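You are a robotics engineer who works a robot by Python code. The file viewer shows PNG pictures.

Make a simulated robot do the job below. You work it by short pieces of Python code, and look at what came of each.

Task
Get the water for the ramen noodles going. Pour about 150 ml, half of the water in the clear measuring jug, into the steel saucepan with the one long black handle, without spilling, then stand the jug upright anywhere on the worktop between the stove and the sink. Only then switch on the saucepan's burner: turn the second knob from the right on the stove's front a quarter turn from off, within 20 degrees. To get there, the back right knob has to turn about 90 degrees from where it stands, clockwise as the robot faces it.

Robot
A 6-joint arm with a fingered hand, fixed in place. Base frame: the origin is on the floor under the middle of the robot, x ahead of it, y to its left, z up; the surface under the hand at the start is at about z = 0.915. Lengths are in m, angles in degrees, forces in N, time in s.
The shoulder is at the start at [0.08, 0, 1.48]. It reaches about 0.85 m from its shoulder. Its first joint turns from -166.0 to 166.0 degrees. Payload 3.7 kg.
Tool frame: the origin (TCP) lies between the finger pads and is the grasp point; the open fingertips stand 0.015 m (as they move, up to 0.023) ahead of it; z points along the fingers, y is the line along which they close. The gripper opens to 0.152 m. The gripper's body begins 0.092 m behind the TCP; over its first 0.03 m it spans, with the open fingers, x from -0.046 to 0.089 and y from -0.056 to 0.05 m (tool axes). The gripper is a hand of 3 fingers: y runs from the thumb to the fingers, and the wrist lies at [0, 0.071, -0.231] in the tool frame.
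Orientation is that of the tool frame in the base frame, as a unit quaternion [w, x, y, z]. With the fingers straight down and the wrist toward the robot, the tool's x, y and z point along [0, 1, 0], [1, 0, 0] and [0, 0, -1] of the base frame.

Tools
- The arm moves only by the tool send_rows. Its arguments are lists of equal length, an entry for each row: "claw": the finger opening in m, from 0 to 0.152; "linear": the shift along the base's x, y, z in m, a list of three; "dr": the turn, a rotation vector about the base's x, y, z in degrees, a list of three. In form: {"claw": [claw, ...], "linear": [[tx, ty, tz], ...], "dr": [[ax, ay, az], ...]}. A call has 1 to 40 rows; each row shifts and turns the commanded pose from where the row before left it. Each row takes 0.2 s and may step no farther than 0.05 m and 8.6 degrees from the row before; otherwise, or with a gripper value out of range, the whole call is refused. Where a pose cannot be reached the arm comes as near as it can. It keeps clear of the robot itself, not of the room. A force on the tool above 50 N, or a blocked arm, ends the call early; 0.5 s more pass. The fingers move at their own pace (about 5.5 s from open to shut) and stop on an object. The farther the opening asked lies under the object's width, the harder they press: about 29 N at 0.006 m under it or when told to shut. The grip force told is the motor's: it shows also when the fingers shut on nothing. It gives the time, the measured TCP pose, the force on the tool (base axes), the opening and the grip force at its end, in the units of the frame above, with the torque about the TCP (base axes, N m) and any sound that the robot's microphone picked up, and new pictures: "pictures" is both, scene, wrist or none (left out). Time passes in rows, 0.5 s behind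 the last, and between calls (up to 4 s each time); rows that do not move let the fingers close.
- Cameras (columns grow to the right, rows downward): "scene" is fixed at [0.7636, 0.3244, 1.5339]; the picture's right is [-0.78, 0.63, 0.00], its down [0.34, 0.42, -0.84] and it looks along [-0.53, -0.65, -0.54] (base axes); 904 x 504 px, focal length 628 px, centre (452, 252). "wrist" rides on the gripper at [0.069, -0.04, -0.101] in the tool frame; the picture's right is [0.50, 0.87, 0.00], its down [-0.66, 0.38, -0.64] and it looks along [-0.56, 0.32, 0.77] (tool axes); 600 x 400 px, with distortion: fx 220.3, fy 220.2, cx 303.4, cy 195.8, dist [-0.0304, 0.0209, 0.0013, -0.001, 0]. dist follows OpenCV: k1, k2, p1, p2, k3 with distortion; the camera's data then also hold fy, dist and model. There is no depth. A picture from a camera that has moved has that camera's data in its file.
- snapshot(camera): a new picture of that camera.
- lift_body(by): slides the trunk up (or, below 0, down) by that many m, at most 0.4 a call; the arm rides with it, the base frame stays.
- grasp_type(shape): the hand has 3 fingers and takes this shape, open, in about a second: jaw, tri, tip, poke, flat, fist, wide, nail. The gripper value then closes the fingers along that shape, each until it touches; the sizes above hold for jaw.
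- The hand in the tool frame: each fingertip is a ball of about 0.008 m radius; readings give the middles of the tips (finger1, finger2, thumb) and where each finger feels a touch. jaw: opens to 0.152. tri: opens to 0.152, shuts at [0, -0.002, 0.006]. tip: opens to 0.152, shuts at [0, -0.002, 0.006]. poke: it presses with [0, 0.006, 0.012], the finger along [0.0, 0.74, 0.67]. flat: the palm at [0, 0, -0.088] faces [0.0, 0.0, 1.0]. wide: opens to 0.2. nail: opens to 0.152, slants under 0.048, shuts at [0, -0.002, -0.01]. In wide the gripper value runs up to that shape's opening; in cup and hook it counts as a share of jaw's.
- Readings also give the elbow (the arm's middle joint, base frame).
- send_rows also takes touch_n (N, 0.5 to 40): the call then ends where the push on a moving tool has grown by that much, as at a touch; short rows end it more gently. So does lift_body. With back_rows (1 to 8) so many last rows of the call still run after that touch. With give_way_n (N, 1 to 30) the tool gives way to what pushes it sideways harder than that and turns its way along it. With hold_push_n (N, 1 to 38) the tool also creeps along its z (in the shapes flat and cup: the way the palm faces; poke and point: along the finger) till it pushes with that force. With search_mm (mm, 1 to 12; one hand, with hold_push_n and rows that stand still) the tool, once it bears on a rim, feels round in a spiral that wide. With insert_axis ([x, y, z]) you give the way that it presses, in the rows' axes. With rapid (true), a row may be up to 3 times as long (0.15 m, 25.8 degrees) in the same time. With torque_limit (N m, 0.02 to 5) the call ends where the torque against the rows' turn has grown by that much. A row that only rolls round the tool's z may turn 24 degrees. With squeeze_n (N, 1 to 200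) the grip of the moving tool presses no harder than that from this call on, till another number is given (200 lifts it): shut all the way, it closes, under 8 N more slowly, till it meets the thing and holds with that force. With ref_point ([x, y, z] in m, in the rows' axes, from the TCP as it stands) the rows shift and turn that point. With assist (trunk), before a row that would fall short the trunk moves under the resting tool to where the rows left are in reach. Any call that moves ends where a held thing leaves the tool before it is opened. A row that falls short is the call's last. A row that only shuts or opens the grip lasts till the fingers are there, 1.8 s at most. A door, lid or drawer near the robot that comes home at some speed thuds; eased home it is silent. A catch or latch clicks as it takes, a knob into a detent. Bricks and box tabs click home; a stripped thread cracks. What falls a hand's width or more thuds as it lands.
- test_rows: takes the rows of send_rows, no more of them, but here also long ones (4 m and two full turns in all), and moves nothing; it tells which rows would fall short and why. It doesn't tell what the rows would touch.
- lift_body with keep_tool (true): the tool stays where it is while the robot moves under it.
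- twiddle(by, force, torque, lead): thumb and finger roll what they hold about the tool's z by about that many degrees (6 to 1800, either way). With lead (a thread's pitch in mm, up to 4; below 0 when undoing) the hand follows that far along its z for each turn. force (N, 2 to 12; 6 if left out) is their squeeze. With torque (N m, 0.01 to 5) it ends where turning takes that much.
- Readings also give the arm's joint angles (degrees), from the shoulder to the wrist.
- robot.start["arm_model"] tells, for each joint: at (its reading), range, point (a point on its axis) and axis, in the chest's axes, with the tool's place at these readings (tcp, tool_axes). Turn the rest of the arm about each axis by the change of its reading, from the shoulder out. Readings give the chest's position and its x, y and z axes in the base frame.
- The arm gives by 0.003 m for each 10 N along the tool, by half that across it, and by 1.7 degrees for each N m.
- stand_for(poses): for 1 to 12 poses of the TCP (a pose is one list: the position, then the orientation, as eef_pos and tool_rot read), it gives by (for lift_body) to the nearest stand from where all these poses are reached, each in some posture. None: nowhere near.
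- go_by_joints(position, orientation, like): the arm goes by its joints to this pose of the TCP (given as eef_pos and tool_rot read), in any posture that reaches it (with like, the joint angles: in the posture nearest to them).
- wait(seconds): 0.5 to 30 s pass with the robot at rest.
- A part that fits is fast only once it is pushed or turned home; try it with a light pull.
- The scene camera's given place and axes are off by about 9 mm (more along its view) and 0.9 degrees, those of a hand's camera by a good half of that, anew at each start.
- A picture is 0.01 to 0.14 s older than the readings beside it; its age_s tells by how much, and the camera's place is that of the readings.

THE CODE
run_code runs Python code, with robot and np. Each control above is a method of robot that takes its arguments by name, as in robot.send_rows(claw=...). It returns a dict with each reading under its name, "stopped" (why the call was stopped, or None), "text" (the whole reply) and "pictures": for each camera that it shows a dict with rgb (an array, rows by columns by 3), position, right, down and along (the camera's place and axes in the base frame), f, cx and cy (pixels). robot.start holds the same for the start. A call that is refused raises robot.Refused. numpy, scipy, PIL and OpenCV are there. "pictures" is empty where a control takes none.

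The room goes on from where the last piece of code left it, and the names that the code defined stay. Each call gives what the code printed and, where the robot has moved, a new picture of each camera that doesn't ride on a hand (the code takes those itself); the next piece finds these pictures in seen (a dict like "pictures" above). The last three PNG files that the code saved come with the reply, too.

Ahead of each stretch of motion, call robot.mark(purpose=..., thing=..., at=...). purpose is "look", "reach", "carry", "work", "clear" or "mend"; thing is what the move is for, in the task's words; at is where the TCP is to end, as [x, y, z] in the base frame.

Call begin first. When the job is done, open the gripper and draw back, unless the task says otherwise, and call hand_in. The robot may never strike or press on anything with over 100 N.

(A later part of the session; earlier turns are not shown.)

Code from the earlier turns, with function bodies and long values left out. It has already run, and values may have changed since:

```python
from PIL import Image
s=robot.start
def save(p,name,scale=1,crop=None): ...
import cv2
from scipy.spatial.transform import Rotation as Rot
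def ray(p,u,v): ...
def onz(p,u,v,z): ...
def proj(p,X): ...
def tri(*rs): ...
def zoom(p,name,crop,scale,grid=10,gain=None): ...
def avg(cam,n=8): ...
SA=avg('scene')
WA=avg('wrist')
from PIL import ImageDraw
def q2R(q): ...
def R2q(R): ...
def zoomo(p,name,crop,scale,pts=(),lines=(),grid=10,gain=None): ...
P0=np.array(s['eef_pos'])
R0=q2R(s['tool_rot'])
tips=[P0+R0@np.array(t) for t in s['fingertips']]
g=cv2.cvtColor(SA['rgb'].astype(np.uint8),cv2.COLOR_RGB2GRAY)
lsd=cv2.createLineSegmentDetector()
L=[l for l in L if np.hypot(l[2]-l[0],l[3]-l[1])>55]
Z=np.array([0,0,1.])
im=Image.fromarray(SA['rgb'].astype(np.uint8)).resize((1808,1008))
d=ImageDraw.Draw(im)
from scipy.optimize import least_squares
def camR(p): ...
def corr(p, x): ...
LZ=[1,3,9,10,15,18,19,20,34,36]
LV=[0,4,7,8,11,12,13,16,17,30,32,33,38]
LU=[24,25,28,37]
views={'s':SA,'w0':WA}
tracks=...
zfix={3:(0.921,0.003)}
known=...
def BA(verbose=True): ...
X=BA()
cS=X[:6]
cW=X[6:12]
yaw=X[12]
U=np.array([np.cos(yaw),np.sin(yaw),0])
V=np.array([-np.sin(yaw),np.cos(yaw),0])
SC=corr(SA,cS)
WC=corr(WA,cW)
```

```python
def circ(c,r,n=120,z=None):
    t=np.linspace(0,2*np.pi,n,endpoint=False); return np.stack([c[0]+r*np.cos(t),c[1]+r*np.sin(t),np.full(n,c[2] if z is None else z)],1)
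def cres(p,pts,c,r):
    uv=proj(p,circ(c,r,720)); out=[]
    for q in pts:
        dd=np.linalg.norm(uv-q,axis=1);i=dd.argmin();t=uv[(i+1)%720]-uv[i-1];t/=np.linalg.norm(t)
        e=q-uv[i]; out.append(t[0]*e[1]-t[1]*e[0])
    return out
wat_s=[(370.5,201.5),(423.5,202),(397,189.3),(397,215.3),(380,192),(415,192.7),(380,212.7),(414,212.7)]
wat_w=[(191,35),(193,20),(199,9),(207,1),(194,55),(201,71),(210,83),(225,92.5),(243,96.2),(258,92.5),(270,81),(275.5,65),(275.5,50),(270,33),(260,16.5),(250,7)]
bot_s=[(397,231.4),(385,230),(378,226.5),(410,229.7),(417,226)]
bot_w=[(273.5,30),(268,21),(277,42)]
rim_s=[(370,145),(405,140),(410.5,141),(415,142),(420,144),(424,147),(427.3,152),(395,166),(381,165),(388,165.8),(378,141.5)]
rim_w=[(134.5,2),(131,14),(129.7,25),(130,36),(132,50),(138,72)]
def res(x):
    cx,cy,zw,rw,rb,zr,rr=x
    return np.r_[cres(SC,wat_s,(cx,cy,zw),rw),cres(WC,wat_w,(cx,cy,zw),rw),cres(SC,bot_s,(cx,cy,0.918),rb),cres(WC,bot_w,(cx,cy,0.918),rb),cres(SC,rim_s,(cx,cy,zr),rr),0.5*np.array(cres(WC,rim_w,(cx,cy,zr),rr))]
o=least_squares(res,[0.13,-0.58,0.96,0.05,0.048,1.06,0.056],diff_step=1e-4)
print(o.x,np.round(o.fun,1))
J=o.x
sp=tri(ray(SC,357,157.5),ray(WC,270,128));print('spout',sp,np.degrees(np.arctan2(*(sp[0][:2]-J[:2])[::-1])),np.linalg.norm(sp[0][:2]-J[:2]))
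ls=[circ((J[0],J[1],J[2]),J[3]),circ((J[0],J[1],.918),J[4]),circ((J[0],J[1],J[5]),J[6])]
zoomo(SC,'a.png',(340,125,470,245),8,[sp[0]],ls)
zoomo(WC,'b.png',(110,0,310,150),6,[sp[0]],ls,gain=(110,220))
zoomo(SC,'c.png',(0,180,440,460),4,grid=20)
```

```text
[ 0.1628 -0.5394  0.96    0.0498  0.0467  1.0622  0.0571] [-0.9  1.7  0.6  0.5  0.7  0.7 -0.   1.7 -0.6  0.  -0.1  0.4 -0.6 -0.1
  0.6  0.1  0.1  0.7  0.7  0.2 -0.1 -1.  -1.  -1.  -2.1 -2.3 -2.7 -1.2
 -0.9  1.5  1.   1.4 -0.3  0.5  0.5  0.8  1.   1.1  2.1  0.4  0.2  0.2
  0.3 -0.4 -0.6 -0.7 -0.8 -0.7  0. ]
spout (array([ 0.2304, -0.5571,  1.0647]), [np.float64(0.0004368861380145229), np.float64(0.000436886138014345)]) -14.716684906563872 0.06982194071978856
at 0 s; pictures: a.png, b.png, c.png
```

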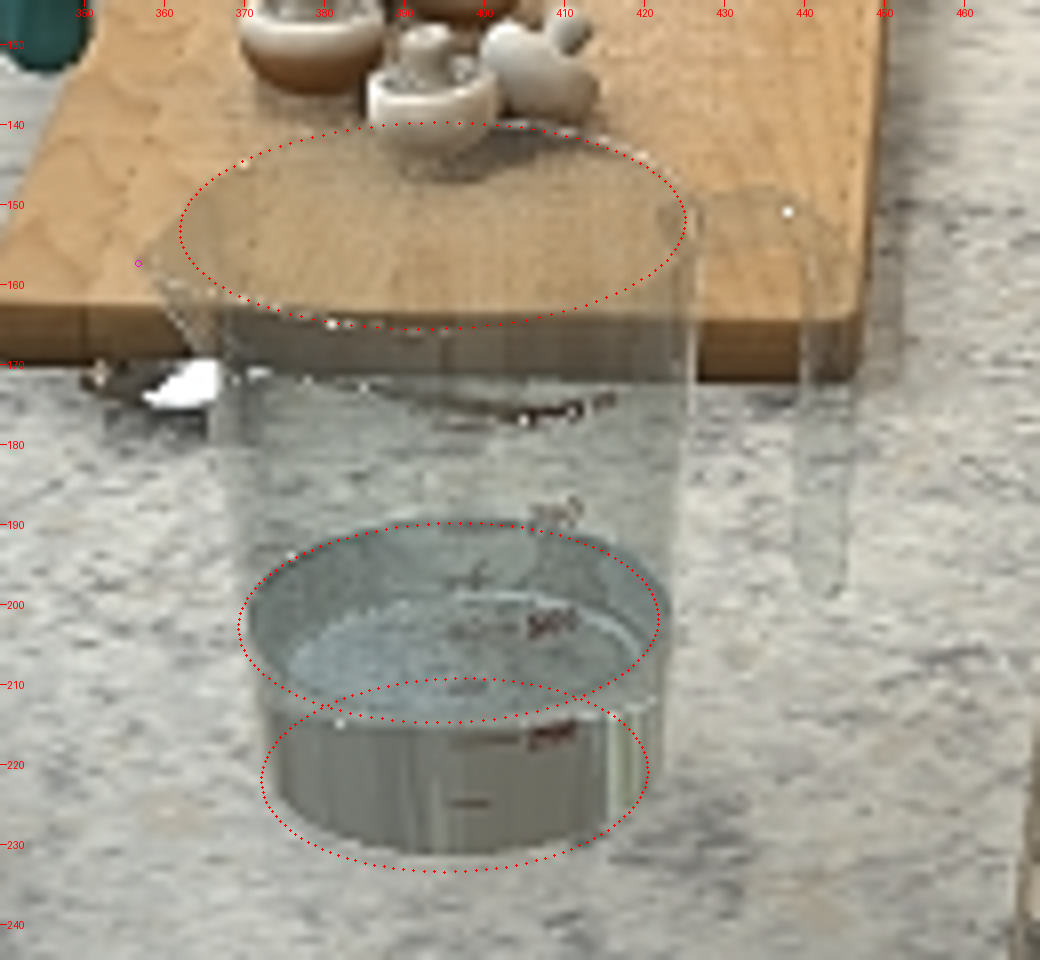

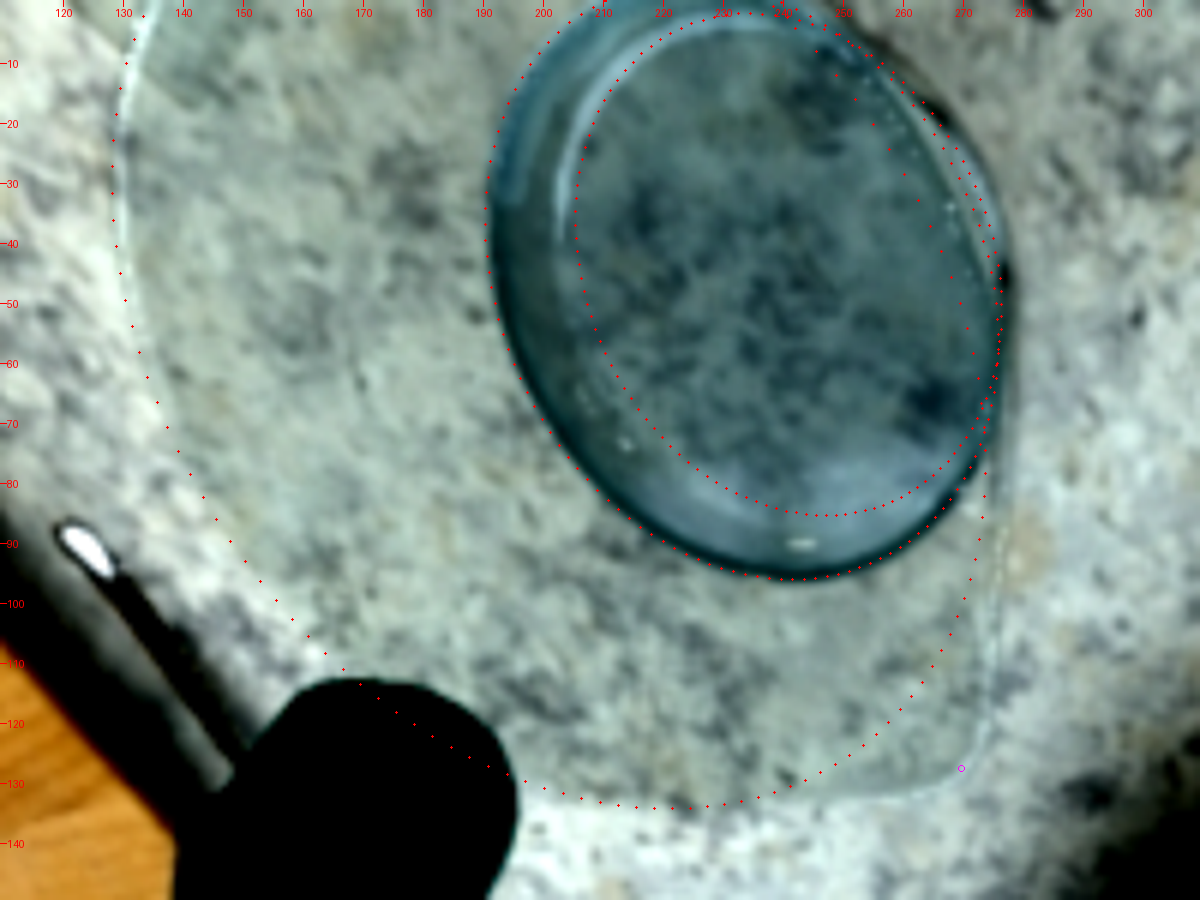

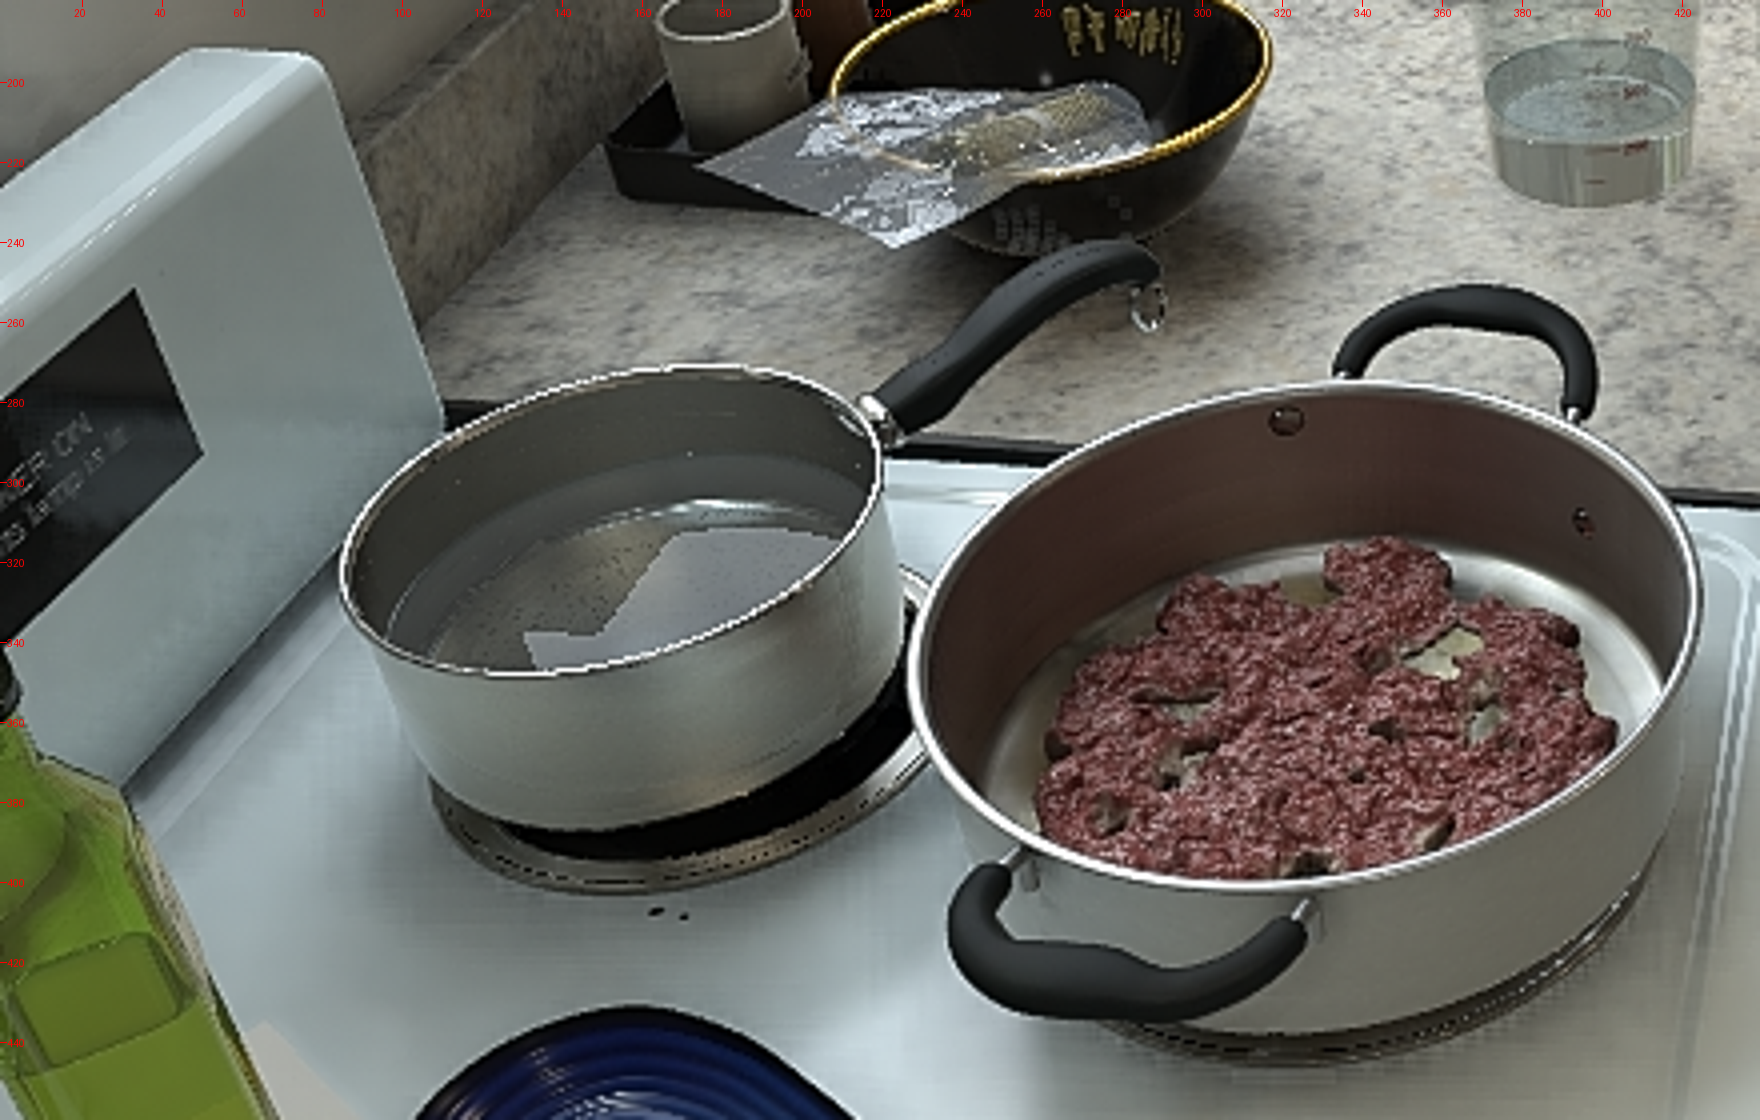

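```python
z4=lambda P:[(a/4-.5,b/4+180-.5) for a,b in P]
pan_s=z4([(343,578),(370,520),(445,445),(560,385),(700,366),(800,380),(860,420),(880,470),(850,545),(750,612),(640,657),(520,674),(420,662),(360,622)])
pan_w=[(522,156),(545,136),(560,127),(590,121),(567,206),(590,195)]
pot_s=z4([(908,670),(965,550),(1100,435),(1250,388),(1400,380),(1560,415),(1660,490),(1703,600),(1665,730),(1550,825),(1400,880),(1240,892),(1100,872),(980,810)])
pot_w=[(563,0),(555,40),(563,68),(599,88)]
def fitc(obs,x0):
    o=least_squares(lambda x:np.concatenate([cres(p,P,x[:3],x[3]) for p,P in obs]),x0,diff_step=1e-4); print(o.x,np.round(o.fun,1)); return o.x
PAN=fitc([(SC,pan_s),(WC,pan_w)],[0.68,-0.4,1.02,0.09])
POT=fitc([(SC,pot_s),(WC,pot_w)],[0.5,-0.25,1.02,0.12])
uv_=lambda X:np.array([X@U,X@V,X[2]])
print('pan uv',uv_(PAN[:3]),'pot',uv_(POT[:3]),'jug',uv_(np.r_[J[:2],0]))
def onu(p,px,u):
    o,d=ray(p,*px); return o+d*(u-o@U)/(d@U)
for px in [(459,305),(469,220),(476,150),(461,309),(443,502),(84,326),(34,382),(106,260)]:
    print(px,uv_(onz(SC,*px,0.915)))
for px in [(78,195),(48,191),(0,262),(102,257)]:
    print('panel',px,[uv_(onu(SC,px,u)) for u in (0.91,0.94,0.99)])
for px in [(79,113),(82,130),(42,111)]:
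    print('sill',px,[uv_(onu(SC,px,u)) for u in (0.94,0.97,1.0)])
print('handle end',[onz(SC,288,246,z) for z in (1.02,1.04,1.06)], tri(ray(SC,286,262),ray(WC,456,110)))
print('jug handle',[onz(SC,443,155,z) for z in (1.045,1.05,1.055,1.06)])
# arm model
AM=s['arm_model'];AT=np.array(AM['at']);PT=np.array(AM['point']);AX=np.array(AM['axis']);RG=np.array(AM['range'])
TA=np.array(AM['tool_axes']).T;TC=np.array(AM['tcp'])
IDX=[0,1,3,4,5,6]
def fk(q,cz=1.479,full=False):
    R=np.eye(3);t=np.array([0.0008,-0.0001,cz]);pts=[]
    for i in IDX:
        pts.append(R@PT[i]+t)
        Ri=Rot.from_rotvec(AX[i]/np.linalg.norm(AX[i])*np.radians(q[i]-AT[i])).as_matrix()
        t=t+R@(PT[i]-Ri@PT[i]);R=R@Ri
    return (R@TC+t,R@TA,pts) if full else (R@TC+t,R@TA)
for q in ([0,0,0,0,0,0,0],[0,90,0,0,0,0,0],[0,0,0,90,0,0,0],[0,90,0,0,0,-90,0]):
    p,R,pts=fk(q,full=True);print(q,p,'\n',R,'\n',np.array(pts))
```

```text
[ 0.6362 -0.434   1.0048  0.0838] [ 0.3 -1.7 -0.6  1.3  0.2 -0.3 -1.3 -0.9  0.3 -1.4 -0.6 -0.4  0.3  0.1
 -1.8  2.2  3.7 -0.5  1.9  0.9]
[ 0.4827 -0.2424  1.006   0.1258] [-0.5 -2.2  0.8  0.5  0.1  0.1 -1.1 -1.1  1.9  1.8  0.8 -0.8 -0.9 -1.2
 -1.7  0.   0.7  2.5]
pan uv [0.7572 0.1403 1.0048] pot [0.5133 0.1682 1.006 ] jug [ 0.4956 -0.2679  0.    ]
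(459, 305) [ 0.3563 -0.0187  0.915 ]
(469, 220) [ 0.3558 -0.2916  0.915 ]
(476, 150) [ 0.3581 -0.6308  0.915 ]
(461, 309) [ 0.3525 -0.0087  0.915 ]
(443, 502) [0.3491 0.341  0.915 ]
(84, 326) [0.9162 0.0876 0.915 ]
(34, 382) [0.9163 0.206  0.915 ]
(106, 260) [ 0.9795 -0.0867  0.915 ]
panel (78, 195) [array([0.91  , 0.0147, 1.0996]), array([ 0.94  , -0.0236,  1.0779]), array([ 0.99  , -0.0875,  1.0418])]
panel (48, 191) [array([0.91  , 0.0668, 1.1329]), array([0.94  , 0.0311, 1.1129]), array([ 0.99  , -0.0284,  1.0796])]
panel (0, 262) [array([0.91  , 0.1827, 1.095 ]), array([0.94  , 0.1528, 1.0731]), array([0.99  , 0.103 , 1.0366])]
panel (102, 257) [array([0.91  , 0.0097, 0.989 ]), array([ 0.94  , -0.0289,  0.9617]), array([ 0.99  , -0.0932,  0.9163])]
sill (79, 113) [array([ 0.94  , -0.0838,  1.1854]), array([ 0.97  , -0.125 ,  1.1689]), array([ 1.    , -0.1662,  1.1523])]
sill (82, 130) [array([ 0.94  , -0.0784,  1.1605]), array([ 0.97  , -0.1193,  1.1428]), array([ 1.    , -0.1603,  1.125 ])]
sill (42, 111) [array([ 0.94  , -0.011 ,  1.2153]), array([ 0.97  , -0.0487,  1.2001]), array([ 1.    , -0.0864,  1.185 ])]
handle end [array([ 0.4353, -0.4363,  1.02  ]), array([ 0.4483, -0.4063,  1.04  ]), array([ 0.4614, -0.3763,  1.06  ])] (array([ 0.4363, -0.4498,  0.9842]), [np.float64(0.00028948836329075145), np.float64(0.00028948836329072684)])
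jug handle [array([ 0.076 , -0.5038,  1.045 ]), array([ 0.0831, -0.4952,  1.05  ]), array([ 0.0902, -0.4866,  1.055 ]), array([ 0.0974, -0.478 ,  1.06  ])]
[0, 0, 0, 0, 0, 0, 0] [ 0.1747 -0.      0.654 ] 
 [[ 0.0001  0.766   0.6428]
 [ 1.      0.0001 -0.0003]
 [-0.0003  0.6428 -0.766 ]] 
 [[0.0808 0.0002 1.5773]
 [0.0808 0.0002 1.4791]
 [0.1158 0.0001 1.1379]
 [0.0807 0.0001 1.0541]
 [0.0807 0.0001 0.8761]
 [0.0807 0.     0.8061]]
[0, 90, 0, 0, 0, 0, 0] [0.9059 0.0002 1.573 ] 
 [[ 0.0001 -0.6428  0.766 ]
 [ 1.      0.0001 -0.    ]
 [-0.0001  0.766   0.6428]] 
 [[0.0808 0.0002 1.5773]
 [0.0808 0.0002 1.4791]
 [0.422  0.0002 1.5142]
 [0.5058 0.0002 1.479 ]
 [0.6838 0.0002 1.479 ]
 [0.7538 0.0002 1.479 ]]
[0, 0, 0, 90, 0, 0, 0] [0.5997 0.0001 1.1967] 
 [[ 0.0001 -0.6428  0.766 ]
 [ 1.      0.0001 -0.    ]
 [-0.0001  0.766   0.6428]] 
 [[0.0808 0.0002 1.5773]
 [0.0808 0.0002 1.4791]
 [0.1158 0.0001 1.1379]
 [0.1996 0.0001 1.1027]
 [0.3776 0.0002 1.1027]
 [0.4476 0.0001 1.1027]]
[0, 90, 0, 0, 0, -90, 0] [0.7778 0.0002 1.2569] 
 [[ 0.0001  0.766   0.6428]
 [ 1.      0.0001 -0.0002]
 [-0.0002  0.6428 -0.766 ]] 
 [[0.0808 0.0002 1.5773]
 [0.0808 0.0002 1.4791]
 [0.422  0.0002 1.5142]
 [0.5058 0.0002 1.479 ]
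 [0.6838 0.0002 1.479 ]
 [0.6838 0.0002 1.409 ]]
at 0 s; pictures: none, as the robot has not moved
```

```python
Rz=lambda a:Rot.from_euler('z',a,degrees=True).as_matrix()
Ry=lambda a:Rot.from_euler('y',a,degrees=True).as_matrix()
Rx=lambda a:Rot.from_euler('x',a,degrees=True).as_matrix()
Rv=lambda ax,a:Rot.from_rotvec(np.array(ax,float)/np.linalg.norm(ax)*np.radians(a)).as_matrix()
p00,R00,pts00=fk([0]*7,full=True)
WT=R00.T@(pts00[4]-p00);print('wrist in tool',WT)
for i in IDX:
    q=np.zeros(7);q[i]=10;print(i,np.degrees(Rot.from_matrix(fk(q)[1]@R00.T).as_rotvec()))
l1=np.hypot(.035,.3412);a1=np.arctan2(.035,.3412);l2=np.hypot(.0351,.2618);a2=np.arctan2(-.0351,.2618)
def ikall(p,R,cz=1.479):
    w=p+R@WT-np.array([0.0808,0.0001,cz]);D=np.linalg.norm(w)
    if D>l1+l2: return []
    q1=-np.degrees(np.arctan2(w[1],w[0]));rho=np.hypot(w[0],w[1]);b=np.arctan2(rho,-w[2])
    e=np.arccos((D*D-l1*l1-l2*l2)/(2*l1*l2));out=[]
    g=np.arctan2(l2*np.sin(e),l1+l2*np.cos(e))
    q2=np.degrees(b-g-a1);q4=np.degrees(e+a1-a2)
    M=(Rz(-q1)@Ry(-(q2+q4))).T@R@R00.T
    a,bb,c=Rot.from_matrix(M).as_euler('ZYZ',degrees=True)
    wr=lambda x:(x+180)%360-180
    for A,B,C in((a,bb,c),(a+180,-bb,c+180)):
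        out.append(np.array([q1,q2,0,q4,wr(-A),-B,wr(-C)]))
    return out
def margin(q): return min(min(q[i]-RG[i,0],RG[i,1]-q[i]) for i in IDX)
print(ikall(P0,R0))
def Rdown(psi): return Rz(psi)@np.diag([1.,-1,-1])
JC=np.array([0.162,-0.539,0]);SPA=-14.7
Rg=Rdown(SPA+188);Pg=np.r_[JC[:2],1.045]
print('grasp',ikall(Pg,Rg))
lipT=Rg.T@(np.r_[JC[:2]+0.07*np.array([np.cos(np.radians(SPA)),np.sin(np.radians(SPA))]),1.063]-Pg)
def pourpose(lip,phi,tilt):
    R=Rz(phi)@Ry(tilt)@Rz(-SPA)@Rg; return lip-R@lipT,R
for phi in (60,75,90,105,120,135):
    for tilt in (30,50,65,78):
        dv=np.array([np.cos(np.radians(phi)),np.sin(np.radians(phi)),0])
        lip=np.r_[PAN[:2],1.04+0.148*np.cos(np.radians(tilt))-0.022*np.sin(np.radians(tilt))]-0.02*dv
        p,R=pourpose(lip,phi,tilt)
        for cz in (1.479,1.38):
            S=ikall(p,R,cz)
            print(phi,tilt,cz,'wrist',p+R@WT,[(np.round(q).astype(int).tolist(),round(margin(q)),round(fk(q,cz,True)[2][2][2],2)) for q in S if margin(q)>0])
# retained volume vs tilt
def vol(tilt,rb=0.0465,rt=0.0555,H=0.143,rl=0.068,head=0):
    zz=np.linspace(0,H,400);r=rb+(rt-rb)*zz/H;t=np.radians(tilt)
    x0=rl-((H-zz)*np.cos(t)+head)/np.sin(t);c=np.clip(x0/r,-1,1)
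    return np.trapezoid(r*r*(np.arccos(c)-c*np.sqrt(1-c*c)),zz)*1e6
for t in range(50,80,2): print(t,round(vol(t)),round(vol(t,head=0.003)),round(vol(t,rl=0.0555)))
for z in (0.83,0.85,0.87): print('knob',uv_(onz(SC,470.5,437.3,z)),uv_(onz(SC,462.5,437,z)),uv_(onz(SC,451.5,436.5,z)),uv_(onz(SC,474.5,379,z)))
```

```text
wrist in tool [ 0.      0.0708 -0.2306]
0 [ -0.     -0.002 -10.   ]
1 [  0.0001 -10.       0.0021]
3 [  0.0001 -10.       0.0021]
4 [  0.     -0.002 -10.   ]
5 [ -0.0006 -10.       0.0022]
6 [  0.0003  -0.0025 -10.    ]
[array([  64.542 ,   67.7352,    0.    ,   34.677 ,  -40.2436, -115.6237,
        -78.383 ]), array([ 64.542 ,  67.7352,   0.    ,  34.677 , 139.7564, 115.6237,
       101.617 ])]
grasp [array([  79.2014,   34.0375,    0.    ,   76.6745,  -11.7165,  -72.3949,
       -162.8404]), array([ 79.2014,  34.0375,   0.    ,  76.6745, 168.2835,  72.3949,
        17.1596])]
60 30 1.479 wrist [ 0.584  -0.3842  1.3812] []
60 30 1.38 wrist [ 0.584  -0.3842  1.3812] []
60 50 1.479 wrist [ 0.6212 -0.3197  1.3161] []
60 50 1.38 wrist [ 0.6212 -0.3197  1.3161] []
60 65 1.479 wrist [ 0.6449 -0.2787  1.2449] []
60 65 1.38 wrist [ 0.6449 -0.2787  1.2449] []
60 78 1.479 wrist [ 0.6612 -0.2506  1.1716] []
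60 78 1.38 wrist [ 0.6612 -0.2506  1.1716] []
75 30 1.479 wrist [ 0.5729 -0.3994  1.3812] []
75 30 1.38 wrist [ 0.5729 -0.3994  1.3812] []
75 50 1.479 wrist [ 0.5922 -0.3275  1.3161] []
75 50 1.38 wrist [ 0.5922 -0.3275  1.3161] []
75 65 1.479 wrist [ 0.6044 -0.2817  1.2449] []
75 65 1.38 wrist [ 0.6044 -0.2817  1.2449] []
75 78 1.479 wrist [ 0.6128 -0.2504  1.1716] []
75 78 1.38 wrist [ 0.6128 -0.2504  1.1716] []
90 30 1.479 wrist [ 0.5661 -0.4169  1.3812] []
90 30 1.38 wrist [ 0.5661 -0.4169  1.3812] []
90 50 1.479 wrist [ 0.5661 -0.3425  1.3161] []
90 50 1.38 wrist [ 0.5661 -0.3425  1.3161] [([35, 69, 0, 34, -5, -47, 120], 32, np.float64(1.29))]
90 65 1.479 wrist [ 0.5661 -0.2951  1.2449] []
90 65 1.38 wrist [ 0.5661 -0.2951  1.2449] [([31, 57, 0, 46, -21, -39, 124], 44, np.float64(1.22)), ([31, 57, 0, 46, 159, 39, -56], 5, np.float64(1.22))]
90 78 1.479 wrist [ 0.5661 -0.2627  1.1716] []
90 78 1.38 wrist [ 0.5661 -0.2627  1.1716] [([28, 51, 0, 41, -50, -26, 144], 28, np.float64(1.2)), ([28, 51, 0, 41, 130, 26, -36], 29, np.float64(1.2))]
105 30 1.479 wrist [ 0.5641 -0.4356  1.3812] []
105 30 1.38 wrist [ 0.5641 -0.4356  1.3812] []
105 50 1.479 wrist [ 0.5448 -0.3638  1.3161] []
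105 50 1.38 wrist [ 0.5448 -0.3638  1.3161] [([38, 67, 0, 38, 14, -51, 97], 36, np.float64(1.28))]
105 65 1.479 wrist [ 0.5325 -0.318   1.2449] [([35, 53, 0, 31, 12, -19, 88], 29, np.float64(1.3))]
105 65 1.38 wrist [ 0.5325 -0.318   1.2449] [([35, 53, 0, 55, 6, -41, 95], 53, np.float64(1.2))]
105 78 1.479 wrist [ 0.5241 -0.2867  1.1716] []
105 78 1.38 wrist [ 0.5241 -0.2867  1.1716] [([33, 44, 0, 55, -2, -24, 94], 53, np.float64(1.16))]
120 30 1.479 wrist [ 0.5669 -0.4542  1.3812] []
120 30 1.38 wrist [ 0.5669 -0.4542  1.3812] []
120 50 1.479 wrist [ 0.5297 -0.3898  1.3161] []
120 50 1.38 wrist [ 0.5297 -0.3898  1.3161] [([41, 69, 0, 34, 31, -56, 76], 32, np.float64(1.29))]
120 65 1.479 wrist [ 0.506  -0.3488  1.2449] [([39, 52, 0, 34, 46, -30, 49], 32, np.float64(1.3)), ([39, 52, 0, 34, -134, 30, -131], 25, np.float64(1.3))]
120 65 1.38 wrist [ 0.506  -0.3488  1.2449] [([39, 52, 0, 56, 29, -48, 70], 54, np.float64(1.2)), ([39, 52, 0, 56, -151, 48, -110], 7, np.float64(1.2))]
120 78 1.479 wrist [ 0.4898 -0.3207  1.1716] [([38, 48, 0, 25, 93, -19, -7], 23, np.float64(1.28))]
120 78 1.38 wrist [ 0.4898 -0.3207  1.1716] [([38, 43, 0, 59, 37, -32, 55], 57, np.float64(1.15)), ([38, 43, 0, 59, -143, 32, -125], 21, np.float64(1.15))]
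135 30 1.479 wrist [ 0.5745 -0.4715  1.3812] []
135 30 1.38 wrist [ 0.5745 -0.4715  1.3812] []
135 50 1.479 wrist [ 0.5219 -0.4189  1.3161] []
135 50 1.38 wrist [ 0.5219 -0.4189  1.3161] []
135 65 1.479 wrist [ 0.4884 -0.3853  1.2449] []
135 65 1.38 wrist [ 0.4884 -0.3853  1.2449] [([43, 55, 0, 50, 48, -57, 50], 48, np.float64(1.21))]
135 78 1.479 wrist [ 0.4655 -0.3624  1.1716] []
135 78 1.38 wrist [ 0.4655 -0.3624  1.1716] [([43, 45, 0, 55, 59, -46, 31], 53, np.float64(1.16)), ([43, 45, 0, 55, -121, 46, -149], 9, np.float64(1.16))]
50 475 513 597
52 430 469 560
54 384 423 519
56 339 376 476
58 295 331 432
60 253 287 388
62 214 246 346
64 177 207 304
66 143 171 265
68 111 137 227
70 83 106 192
72 59 78 158
74 37 54 127
76 20 33 98
78 8 17 71
knob [0.3249 0.1736 0.83  ] [0.3362 0.1741 0.83  ] [0.3518 0.1746 0.83  ] [0.325  0.0576 0.83  ]
knob [0.3246 0.1908 0.85  ] [0.3355 0.1913 0.85  ] [0.3506 0.1918 0.85  ] [0.3246 0.0781 0.85  ]
knob [0.3242 0.208  0.87  ] [0.3349 0.2085 0.87  ] [0.3495 0.209  0.87  ] [0.3243 0.0987 0.87  ]
at 0 s; pictures: none, as the robot has not moved
```

```python
def setgrasp(al):
    global Rg,lipT
    Rg=Rdown(SPA+al)
    lipT=Rg.T@(np.r_[JC[:2]+0.07*np.array([np.cos(np.radians(SPA)),np.sin(np.radians(SPA))]),1.063]-Pg)
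def show(p,R,cz): return [(np.round(q).astype(int).tolist(),round(margin(q)),float(round(fk(q,cz,True)[2][2][2],2))) for q in ikall(p,R,cz) if margin(q)>-10]
for al in (68,112,232):
    setgrasp(al)
    for cz in (1.479,1.42,1.38):
        print('AL',al,cz,'grasp',show(Pg,Rg,cz),'lift',show(Pg+[0,0,0.13],Rg,cz))
    for phi in (90,105,120,135):
        for tilt in (45,55,65,73):
            dv=np.array([np.cos(np.radians(phi)),np.sin(np.radians(phi)),0])
            lip=np.r_[PAN[:2],1.03+0.148*np.cos(np.radians(tilt))-0.022*np.sin(np.radians(tilt))]-0.01*dv
            p,R=pourpose(lip,phi,tilt)
            print(phi,tilt,'wrist',p+R@WT,show(p,R,1.479),show(p,R,1.38))
```

```text
AL 68 1.479 grasp [] lift []
AL 68 1.42 grasp [] lift []
AL 68 1.38 grasp [([77, 72, 0, 19, -28, -120, -48], -5, 1.31)] lift []
90 45 wrist [ 0.6626 -0.2968  1.2725] [] []
90 55 wrist [ 0.6626 -0.2724  1.2224] [] []
90 65 wrist [ 0.6626 -0.2532  1.1664] [] []
90 73 wrist [ 0.6626 -0.242   1.1186] [] []
105 45 wrist [ 0.6262 -0.2946  1.2725] [] []
105 55 wrist [ 0.6199 -0.2711  1.2224] [] []
105 65 wrist [ 0.6149 -0.2525  1.1664] [] []
105 73 wrist [ 0.612  -0.2417  1.1186] [] []
120 45 wrist [ 0.5905 -0.302   1.2725] [] [([31, 67, 0, 28, -74, -45, -90], 26, 1.28), ([31, 67, 0, 28, 106, 45, 90], 10, 1.28)]
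120 55 wrist [ 0.5783 -0.2808  1.2224] [] [([29, 58, 0, 39, -87, -45, -79], 37, 1.23), ([29, 58, 0, 39, 93, 45, 101], 10, 1.23)]
120 65 wrist [ 0.5687 -0.2642  1.1664] [] [([28, 53, 0, 37, -107, -47, -58], 35, 1.2), ([28, 53, 0, 37, 73, 47, 122], 8, 1.2)]
120 73 wrist [ 0.5631 -0.2545  1.1186] [] [([28, 54, 0, 24, -125, -57, -37], 22, 1.21), ([28, 54, 0, 24, 55, 57, 143], -2, 1.21)]
135 45 wrist [ 0.5578 -0.3183  1.2725] [] [([34, 60, 0, 46, -50, -34, -116], 44, 1.24), ([34, 60, 0, 46, 130, 34, 64], 21, 1.24)]
135 55 wrist [ 0.5406 -0.301   1.2224] [([33, 57, 0, 19, -122, -31, -37], 17, 1.32), ([33, 57, 0, 19, 58, 31, 143], 17, 1.32)] [([33, 51, 0, 53, -68, -28, -98], 51, 1.19), ([33, 51, 0, 53, 112, 28, 82], 27, 1.19)]
135 65 wrist [ 0.527  -0.2874  1.1664] [] [([33, 45, 0, 53, -102, -26, -63], 51, 1.16), ([33, 45, 0, 53, 78, 26, 117], 29, 1.16)]
135 73 wrist [ 0.5191 -0.2795  1.1186] [] [([33, 43, 0, 47, -129, -34, -34], 35, 1.15), ([33, 43, 0, 47, 51, 34, 146], 21, 1.15)]
AL 112 1.479 grasp [([74, 51, 0, 43, -40, -99, -86], 16, 1.29)] lift [([74, 56, 0, 61, -45, -116, -102], -1, 1.32)]
AL 112 1.42 grasp [([74, 52, 0, 54, -42, -108, -94], 7, 1.24)] lift [([74, 61, 0, 63, -48, -121, -108], -6, 1.29)]
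AL 112 1.38 grasp [([74, 54, 0, 59, -44, -113, -99], 2, 1.21)] lift [([74, 65, 0, 63, -50, -124, -112], -9, 1.27)]
90 45 wrist [ 0.6096 -0.2968  1.2726] [] []
90 55 wrist [ 0.6096 -0.2724  1.2224] [] []
90 65 wrist [ 0.6096 -0.2532  1.1665] [] []
90 73 wrist [ 0.6096 -0.242   1.1186] [] []
105 45 wrist [ 0.575  -0.3084  1.2726] [] [([32, 63, 0, 39, -59, -34, -138], 34, 1.25), ([32, 63, 0, 39, 121, 34, 42], 21, 1.25)]
105 55 wrist [ 0.5687 -0.2848  1.2224] [] [([30, 55, 0, 44, -80, -31, -121], 42, 1.22), ([30, 55, 0, 44, 100, 31, 59], 24, 1.22)]
105 65 wrist [ 0.5637 -0.2662  1.1665] [] [([29, 52, 0, 40, -111, -33, -93], 38, 1.2), ([29, 52, 0, 40, 69, 33, 87], 22, 1.2)]
105 73 wrist [ 0.5608 -0.2554  1.1186] [] [([28, 53, 0, 26, -134, -44, -71], 24, 1.2), ([28, 53, 0, 26, 46, 44, 109], 11, 1.2)]
120 45 wrist [ 0.5446 -0.3285  1.2726] [([35, 60, 0, 24, -87, -11, -107], 22, 1.34), ([35, 60, 0, 24, 93, 11, 73], 22, 1.34)] [([35, 58, 0, 49, -25, -26, -172], 0, 1.23), ([35, 58, 0, 49, 155, 26, 8], 9, 1.23)]
120 55 wrist [ 0.5324 -0.3073  1.2224] [([34, 54, 0, 26, -138, -18, -59], 24, 1.3), ([34, 54, 0, 26, 42, 18, 121], 24, 1.3)] [([34, 50, 0, 55, -45, -17, -155], 17, 1.19), ([34, 50, 0, 55, 135, 17, 25], 29, 1.19)]
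120 65 wrist [ 0.5228 -0.2907  1.1665] [] [([33, 45, 0, 54, -109, -13, -94], 52, 1.16), ([33, 45, 0, 54, 71, 13, 86], 42, 1.16)]
120 73 wrist [ 0.5172 -0.281   1.1186] [] [([33, 43, 0, 47, -150, -23, -55], 14, 1.15), ([33, 43, 0, 47, 30, 23, 125], 32, 1.15)]
135 45 wrist [ 0.5204 -0.3558  1.2726] [([39, 58, 0, 28, 70, -8, 94], 26, 1.33), ([39, 58, 0, 28, -110, 8, -86], 26, 1.33)] [([39, 57, 0, 51, 18, -26, 147], 25, 1.22), ([39, 57, 0, 51, -162, 26, -33], 2, 1.22)]
135 55 wrist [ 0.5031 -0.3385  1.2224] [([39, 51, 0, 32, 142, -12, 20], 22, 1.29), ([39, 51, 0, 32, -38, 12, -160], 12, 1.29)] [([39, 49, 0, 57, 30, -16, 134], 38, 1.18), ([39, 49, 0, 57, -150, 16, -46], 14, 1.18)]
135 65 wrist [ 0.4895 -0.3249  1.1665] [] [([38, 43, 0, 57, 107, -8, 54], 55, 1.15), ([38, 43, 0, 57, -73, 8, -126], 46, 1.15)]
135 73 wrist [ 0.4816 -0.317   1.1186] [] [([38, 40, 0, 52, 157, -20, 3], 7, 1.14), ([38, 40, 0, 52, -23, 20, -177], -5, 1.14)]
AL 232 1.479 grasp [([85, 35, 0, 74, 21, -75, 148], 24, 1.22)] lift [([85, 44, 0, 87, 20, -96, 156], 16, 1.26)]
AL 232 1.42 grasp [([85, 39, 0, 81, 20, -85, 152], 20, 1.18)] lift [([85, 51, 0, 88, 21, -103, 159], 12, 1.23)]
AL 232 1.38 grasp [([85, 42, 0, 85, 20, -91, 154], 18, 1.15)] lift [([85, 55, 0, 88, 21, -107, 160], 8, 1.22)]
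90 45 wrist [ 0.5926 -0.3826  1.3584] [] []
90 55 wrist [ 0.5926 -0.342   1.3218] [] []
90 65 wrist [ 0.5926 -0.3045  1.2765] [] [([31, 70, 0, 24, -14, -58, 87], 22, 1.29), ([31, 70, 0, 24, 166, 58, -93], -3, 1.29)]
90 73 wrist [ 0.5926 -0.2775  1.2347] [] [([28, 62, 0, 31, -24, -54, 91], 29, 1.25), ([28, 62, 0, 31, 156, 54, -89], 1, 1.25)]
105 45 wrist [ 0.5808 -0.3957  1.3584] [] []
105 55 wrist [ 0.5703 -0.3564  1.3218] [] []
105 65 wrist [ 0.5606 -0.3202  1.2765] [] [([34, 61, 0, 44, -1, -66, 66], 42, 1.24)]
105 73 wrist [ 0.5536 -0.2941  1.2347] [] [([32, 53, 0, 51, -7, -60, 67], 49, 1.2), ([32, 53, 0, 51, 173, 60, -113], -9, 1.2)]
120 45 wrist [ 0.5728 -0.4113  1.3584] [] []
120 55 wrist [ 0.5524 -0.3761  1.3218] [] [([39, 76, 0, 20, 15, -68, 46], 18, 1.33)]
120 65 wrist [ 0.5337 -0.3436  1.2765] [([37, 59, 0, 26, 14, -49, 41], 24, 1.33), ([37, 59, 0, 26, -166, 49, -139], -2, 1.33)] [([37, 58, 0, 50, 11, -71, 47], 44, 1.23)]
120 73 wrist [ 0.5202 -0.3202  1.2347] [([36, 50, 0, 36, 11, -42, 41], 34, 1.29), ([36, 50, 0, 36, -169, 42, -139], -5, 1.29)] [([36, 50, 0, 58, 8, -64, 46], 51, 1.19), ([36, 50, 0, 58, -172, 64, -134], -9, 1.19)]
135 45 wrist [ 0.569  -0.4285  1.3584] [] []
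135 55 wrist [ 0.5403 -0.3998  1.3218] [] []
135 65 wrist [ 0.5138 -0.3732  1.2765] [([41, 62, 0, 19, 27, -51, 17], 17, 1.35), ([41, 62, 0, 19, -153, 51, -163], 4, 1.35)] [([41, 59, 0, 48, 22, -75, 29], 40, 1.24)]
135 73 wrist [ 0.4947 -0.3541  1.2347] [([41, 51, 0, 35, 28, -48, 15], 33, 1.29), ([41, 51, 0, 35, -152, 48, -165], 7, 1.29)] [([41, 50, 0, 57, 22, -68, 26], 47, 1.19)]
at 0 s; pictures: none, as the robot has not moved
```

```python
cur={'p':P0.copy(),'R':R0.copy(),'claw':0.152}
def mkrows(poses,claws=None,start=None):
    p,R=(cur['p'],cur['R']) if start is None else start
    lin=[];dr=[]
    for P,Q in poses:
        lin.append((P-p).tolist());dr.append(np.degrees(Rot.from_matrix(Q@R.T).as_rotvec()).tolist());p,R=P,Q
    if claws is None: claws=cur['claw']
    if np.isscalar(claws): claws=[float(claws)]*len(poses)
    return dict(claw=[float(c) for c in claws],linear=lin,dr=dr)
def sync(r):
    cur['p']=np.array(r['eef_pos']);cur['R']=q2R(r['tool_rot'])
LOG=[]
def run(poses,claws=None,quiet=False,**kw):
    rows=mkrows(poses,claws); r=robot.send_rows(**rows,**kw); LOG.append(r)
    cur['p'],cur['R']=poses[-1][0].copy(),poses[-1][1].copy();cur['claw']=rows['claw'][-1]
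    e=np.array(r['eef_pos'])-cur['p'];er=np.degrees(Rot.from_matrix(q2R(r['tool_rot'])@cur['R'].T).as_rotvec())
    if not quiet: print(r['text'])
    print('stopped',r['stopped'],'err',e,er)
    if r['stopped']: sync(r)
    return r
ss=lambda t:t*t*(3-2*t)
def slerp(A,B,t): return Rot.from_rotvec(Rot.from_matrix(B@A.T).as_rotvec()*t).as_matrix()@A
def bez(P,t):
    P=[np.array(p,float) for p in P]
    while len(P)>1: P=[a+(b-a)*t for a,b in zip(P,P[1:])]
    return P[0]
def line(P,R,n,via=()):
    return [(bez([cur['p'],*via,P],ss((i+1)/n)),slerp(cur['R'],R,ss((i+1)/n))) for i in range(n)]
setgrasp(113)
Pa=np.r_[JC[:2],1.105]
path=line(Pa,Rg,8,via=[np.r_[JC[:2]+[0.01,0],1.16]])
print(robot.test_rows(**mkrows(path))['text'])
robot.mark(purpose='reach',thing='clear measuring jug',at=[0.162,-0.539,1.045])
r=run(path)
W1=avg('wrist',6);S1=avg('scene',6)
ls=[circ((J[0],J[1],J[2]),J[3]),circ((J[0],J[1],.918),J[4]),circ((J[0],J[1],J[5]),J[6])]
zoomo(corr(W1,cW),'a.png',(100,0,520,320),4,[sp[0]],ls,grid=20,gain=(60,230))
tips1=[np.array(r['eef_pos'])+q2R(r['tool_rot'])@np.array(t) for t in r['fingertips']]
zoomo(corr(S1,cS),'b.png',(320,60,480,245),6,tips1)
```

```text
would fall short: row 2 (row 2: joint 5 at its end (1 is at the shoulder); short by 0.02 m and 1.0 degrees; another posture of the arm reaches the last pose; with assist the robot looks for a place from which the rows are in reach)
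fingertips at the last pose, as now bent (base frame): [[0.193, -0.461, 1.098], [0.214, -0.606, 1.098], [0.079, -0.552, 1.098]]
t: 0.9
eef_pos: [0.2473, -0.5393, 1.1676]
tool_rot: [-0.001, 0.7, 0.714, 0.0]
wrist_force: [0.2, 0.2, -0.2]
torque: [0.03, -0.01, 0.0]
width: 0.1519
grasp_force: 0.0
shape: jaw
fingertips: [[0.0729, 0.0423, 0.0056], [-0.0723, 0.0419, 0.0056], [0.0004, -0.0846, 0.0057]]
joint angles: [66.1, 65.6, 0.0, 38.3, -40.9, -115.2, -81.4]
elbow: [0.2139, -0.2968, 1.3696]
out of reach, approached as far as the arm can: row 2 (row 2: joint 5 at its end (1 is at the shoulder); short by 0.01 m and 0.0 degrees)
joints allow a turn about the tool's z of: [10.0, -90.0]
trunk travel left (down, up): [-0.84, 0.0]
chest position: [0.0006, -0.0002, 1.479]
chest axes: [[1.0, 0.0, 0.0002], [0.0, 1.0, 0.0002], [-0.0002, -0.0002, 1.0]]
stopped None err [ 0.0853 -0.0003  0.0626] [ 0.075   0.0867 -7.1655]
at 1 s; pictures: scene, a.png, b.png
```

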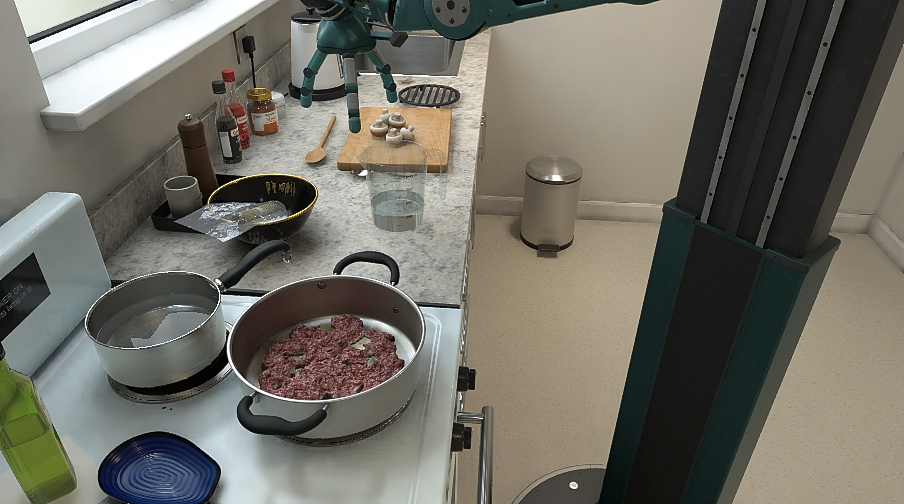

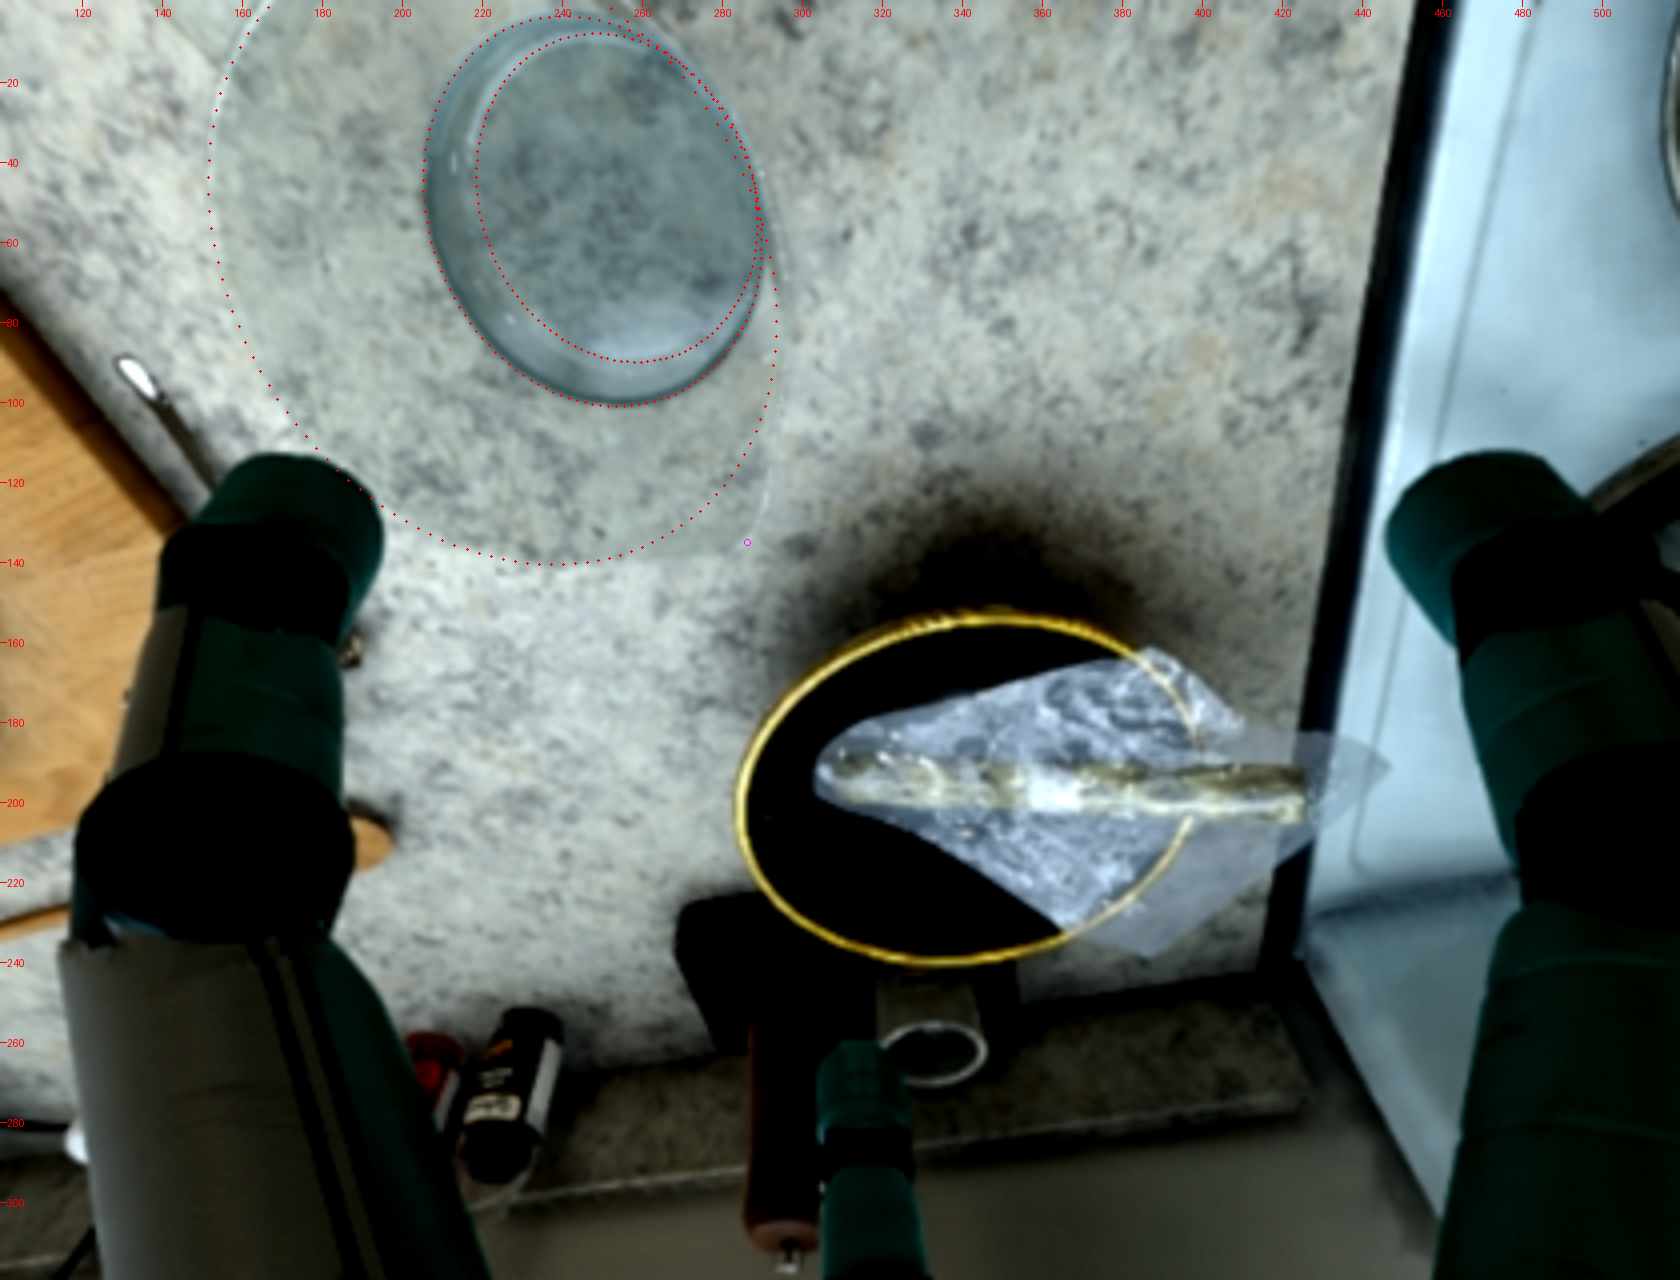

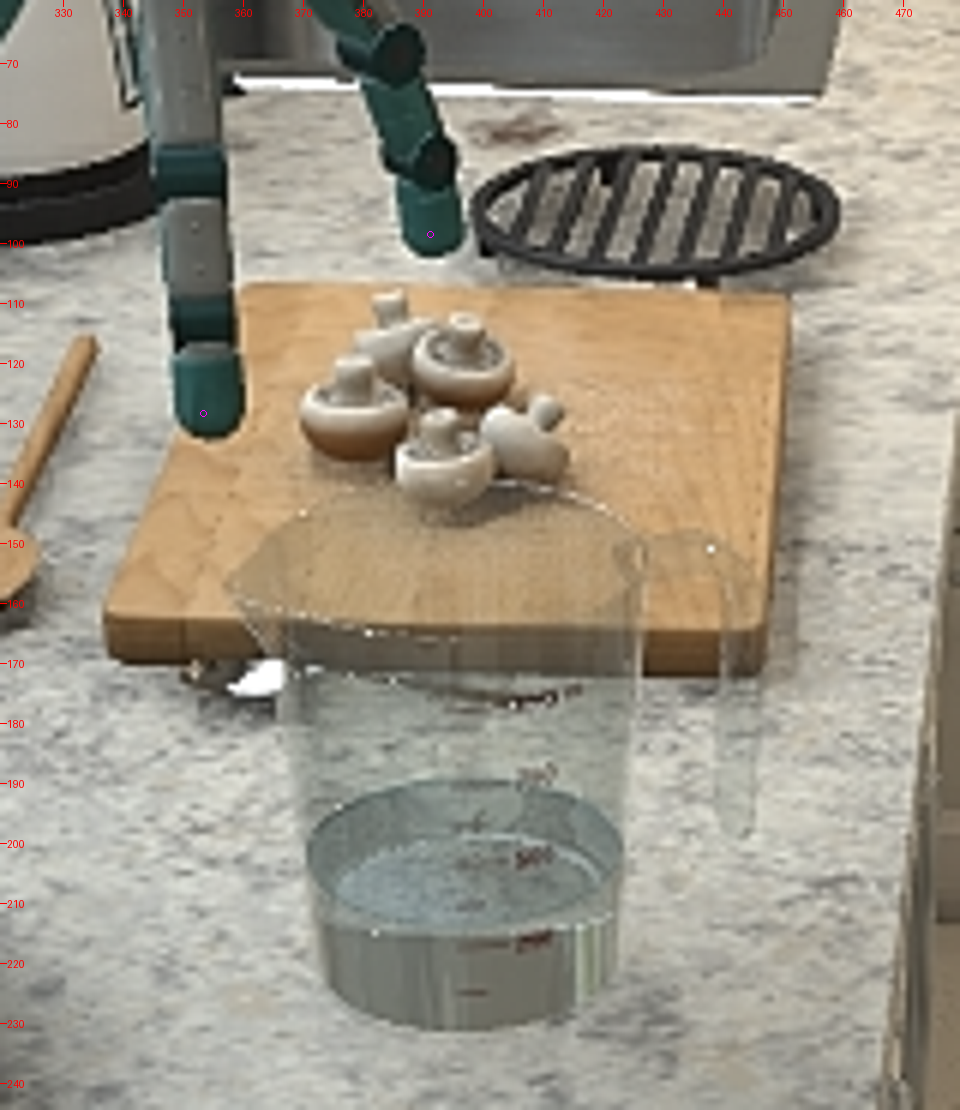

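```python
sync(r)
_run=run
def run(poses,claws=None,quiet=False,force=False,**kw):
    t=robot.test_rows(**mkrows(poses,claws))
    if 'would fall short: row' in t['text'] and not force:
        print(t['text']); raise RuntimeError('short')
    r=_run(poses,claws,quiet,**kw)
    if 'out of reach' in r['text']: sync(r)
    return r
Pa=np.r_[JC[:2],1.098]
path=line(Pa,Rg,8,via=[[0.21,-0.539,1.11]])
for p,R in path: print(p,show(p,R,1.479))
print(robot.test_rows(**mkrows(path))['text'])
r=run(path)
W2=avg('wrist',6);S2=avg('scene',6)
zoomo(corr(W2,cW),'a.png',(100,0,520,320),4,[sp[0]],ls,grid=20,gain=(60,230))
tips2=[np.array(r['eef_pos'])+q2R(r['tool_rot'])@np.array(t) for t in r['fingertips']]
zoomo(corr(S2,cS),'b.png',(320,60,480,245),6,tips2)
```

```text
[ 0.2441 -0.5393  1.1627] [([66, 65, 0, 39, -41, -115, -82], 0, 1.37)]
[ 0.2354 -0.5392  1.1507] [([67, 63, 0, 41, -41, -114, -83], 1, 1.35)]
[ 0.2226 -0.5391  1.1357] [([68, 60, 0, 43, -41, -112, -85], 3, 1.34)]
[ 0.2073 -0.5391  1.1214] [([70, 57, 0, 46, -41, -110, -87], 5, 1.32)]
[ 0.1913 -0.539   1.1102] [([71, 55, 0, 49, -42, -109, -90], 6, 1.31)]
[ 0.1767 -0.539   1.1029] [([73, 53, 0, 52, -42, -108, -92], 7, 1.3)]
[ 0.1661 -0.539   1.0991] [([74, 52, 0, 53, -42, -107, -94], 8, 1.3)]
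[ 0.162 -0.539  1.098] [([74, 51, 0, 54, -42, -107, -94], 8, 1.29)]
every row is in reach
fingertips at the last pose, as now bent (base frame): [[0.193, -0.46, 1.093], [0.214, -0.605, 1.093], [0.079, -0.55, 1.093]]
t: 2.8
eef_pos: [0.1626, -0.5382, 1.0985]
tool_rot: [0.001, 0.656, 0.755, -0.001]
wrist_force: [-0.8, -0.1, 1.1]
torque: [0.01, 0.01, 0.01]
width: 0.1519
grasp_force: 0.0
shape: jaw
fingertips: [[0.0729, 0.0423, 0.0056], [-0.0723, 0.0419, 0.0056], [0.0004, -0.0846, 0.0057]]
joint angles: [73.9, 51.0, 0.0, 54.7, -41.8, -107.0, -94.2]
elbow: [0.1595, -0.277, 1.2958]
joints allow a turn about the tool's z of: [30.0, -80.0]
trunk travel left (down, up): [-0.84, 0.0]
chest position: [0.0006, -0.0002, 1.4789]
chest axes: [[1.0, 0.0, 0.0001], [0.0, 1.0, 0.0003], [-0.0001, -0.0003, 1.0]]
stopped None err [0.0006 0.0008 0.0005] [-0.1616 -0.0117 -0.2731]
at 3 s; pictures: scene, a.png, b.png
```

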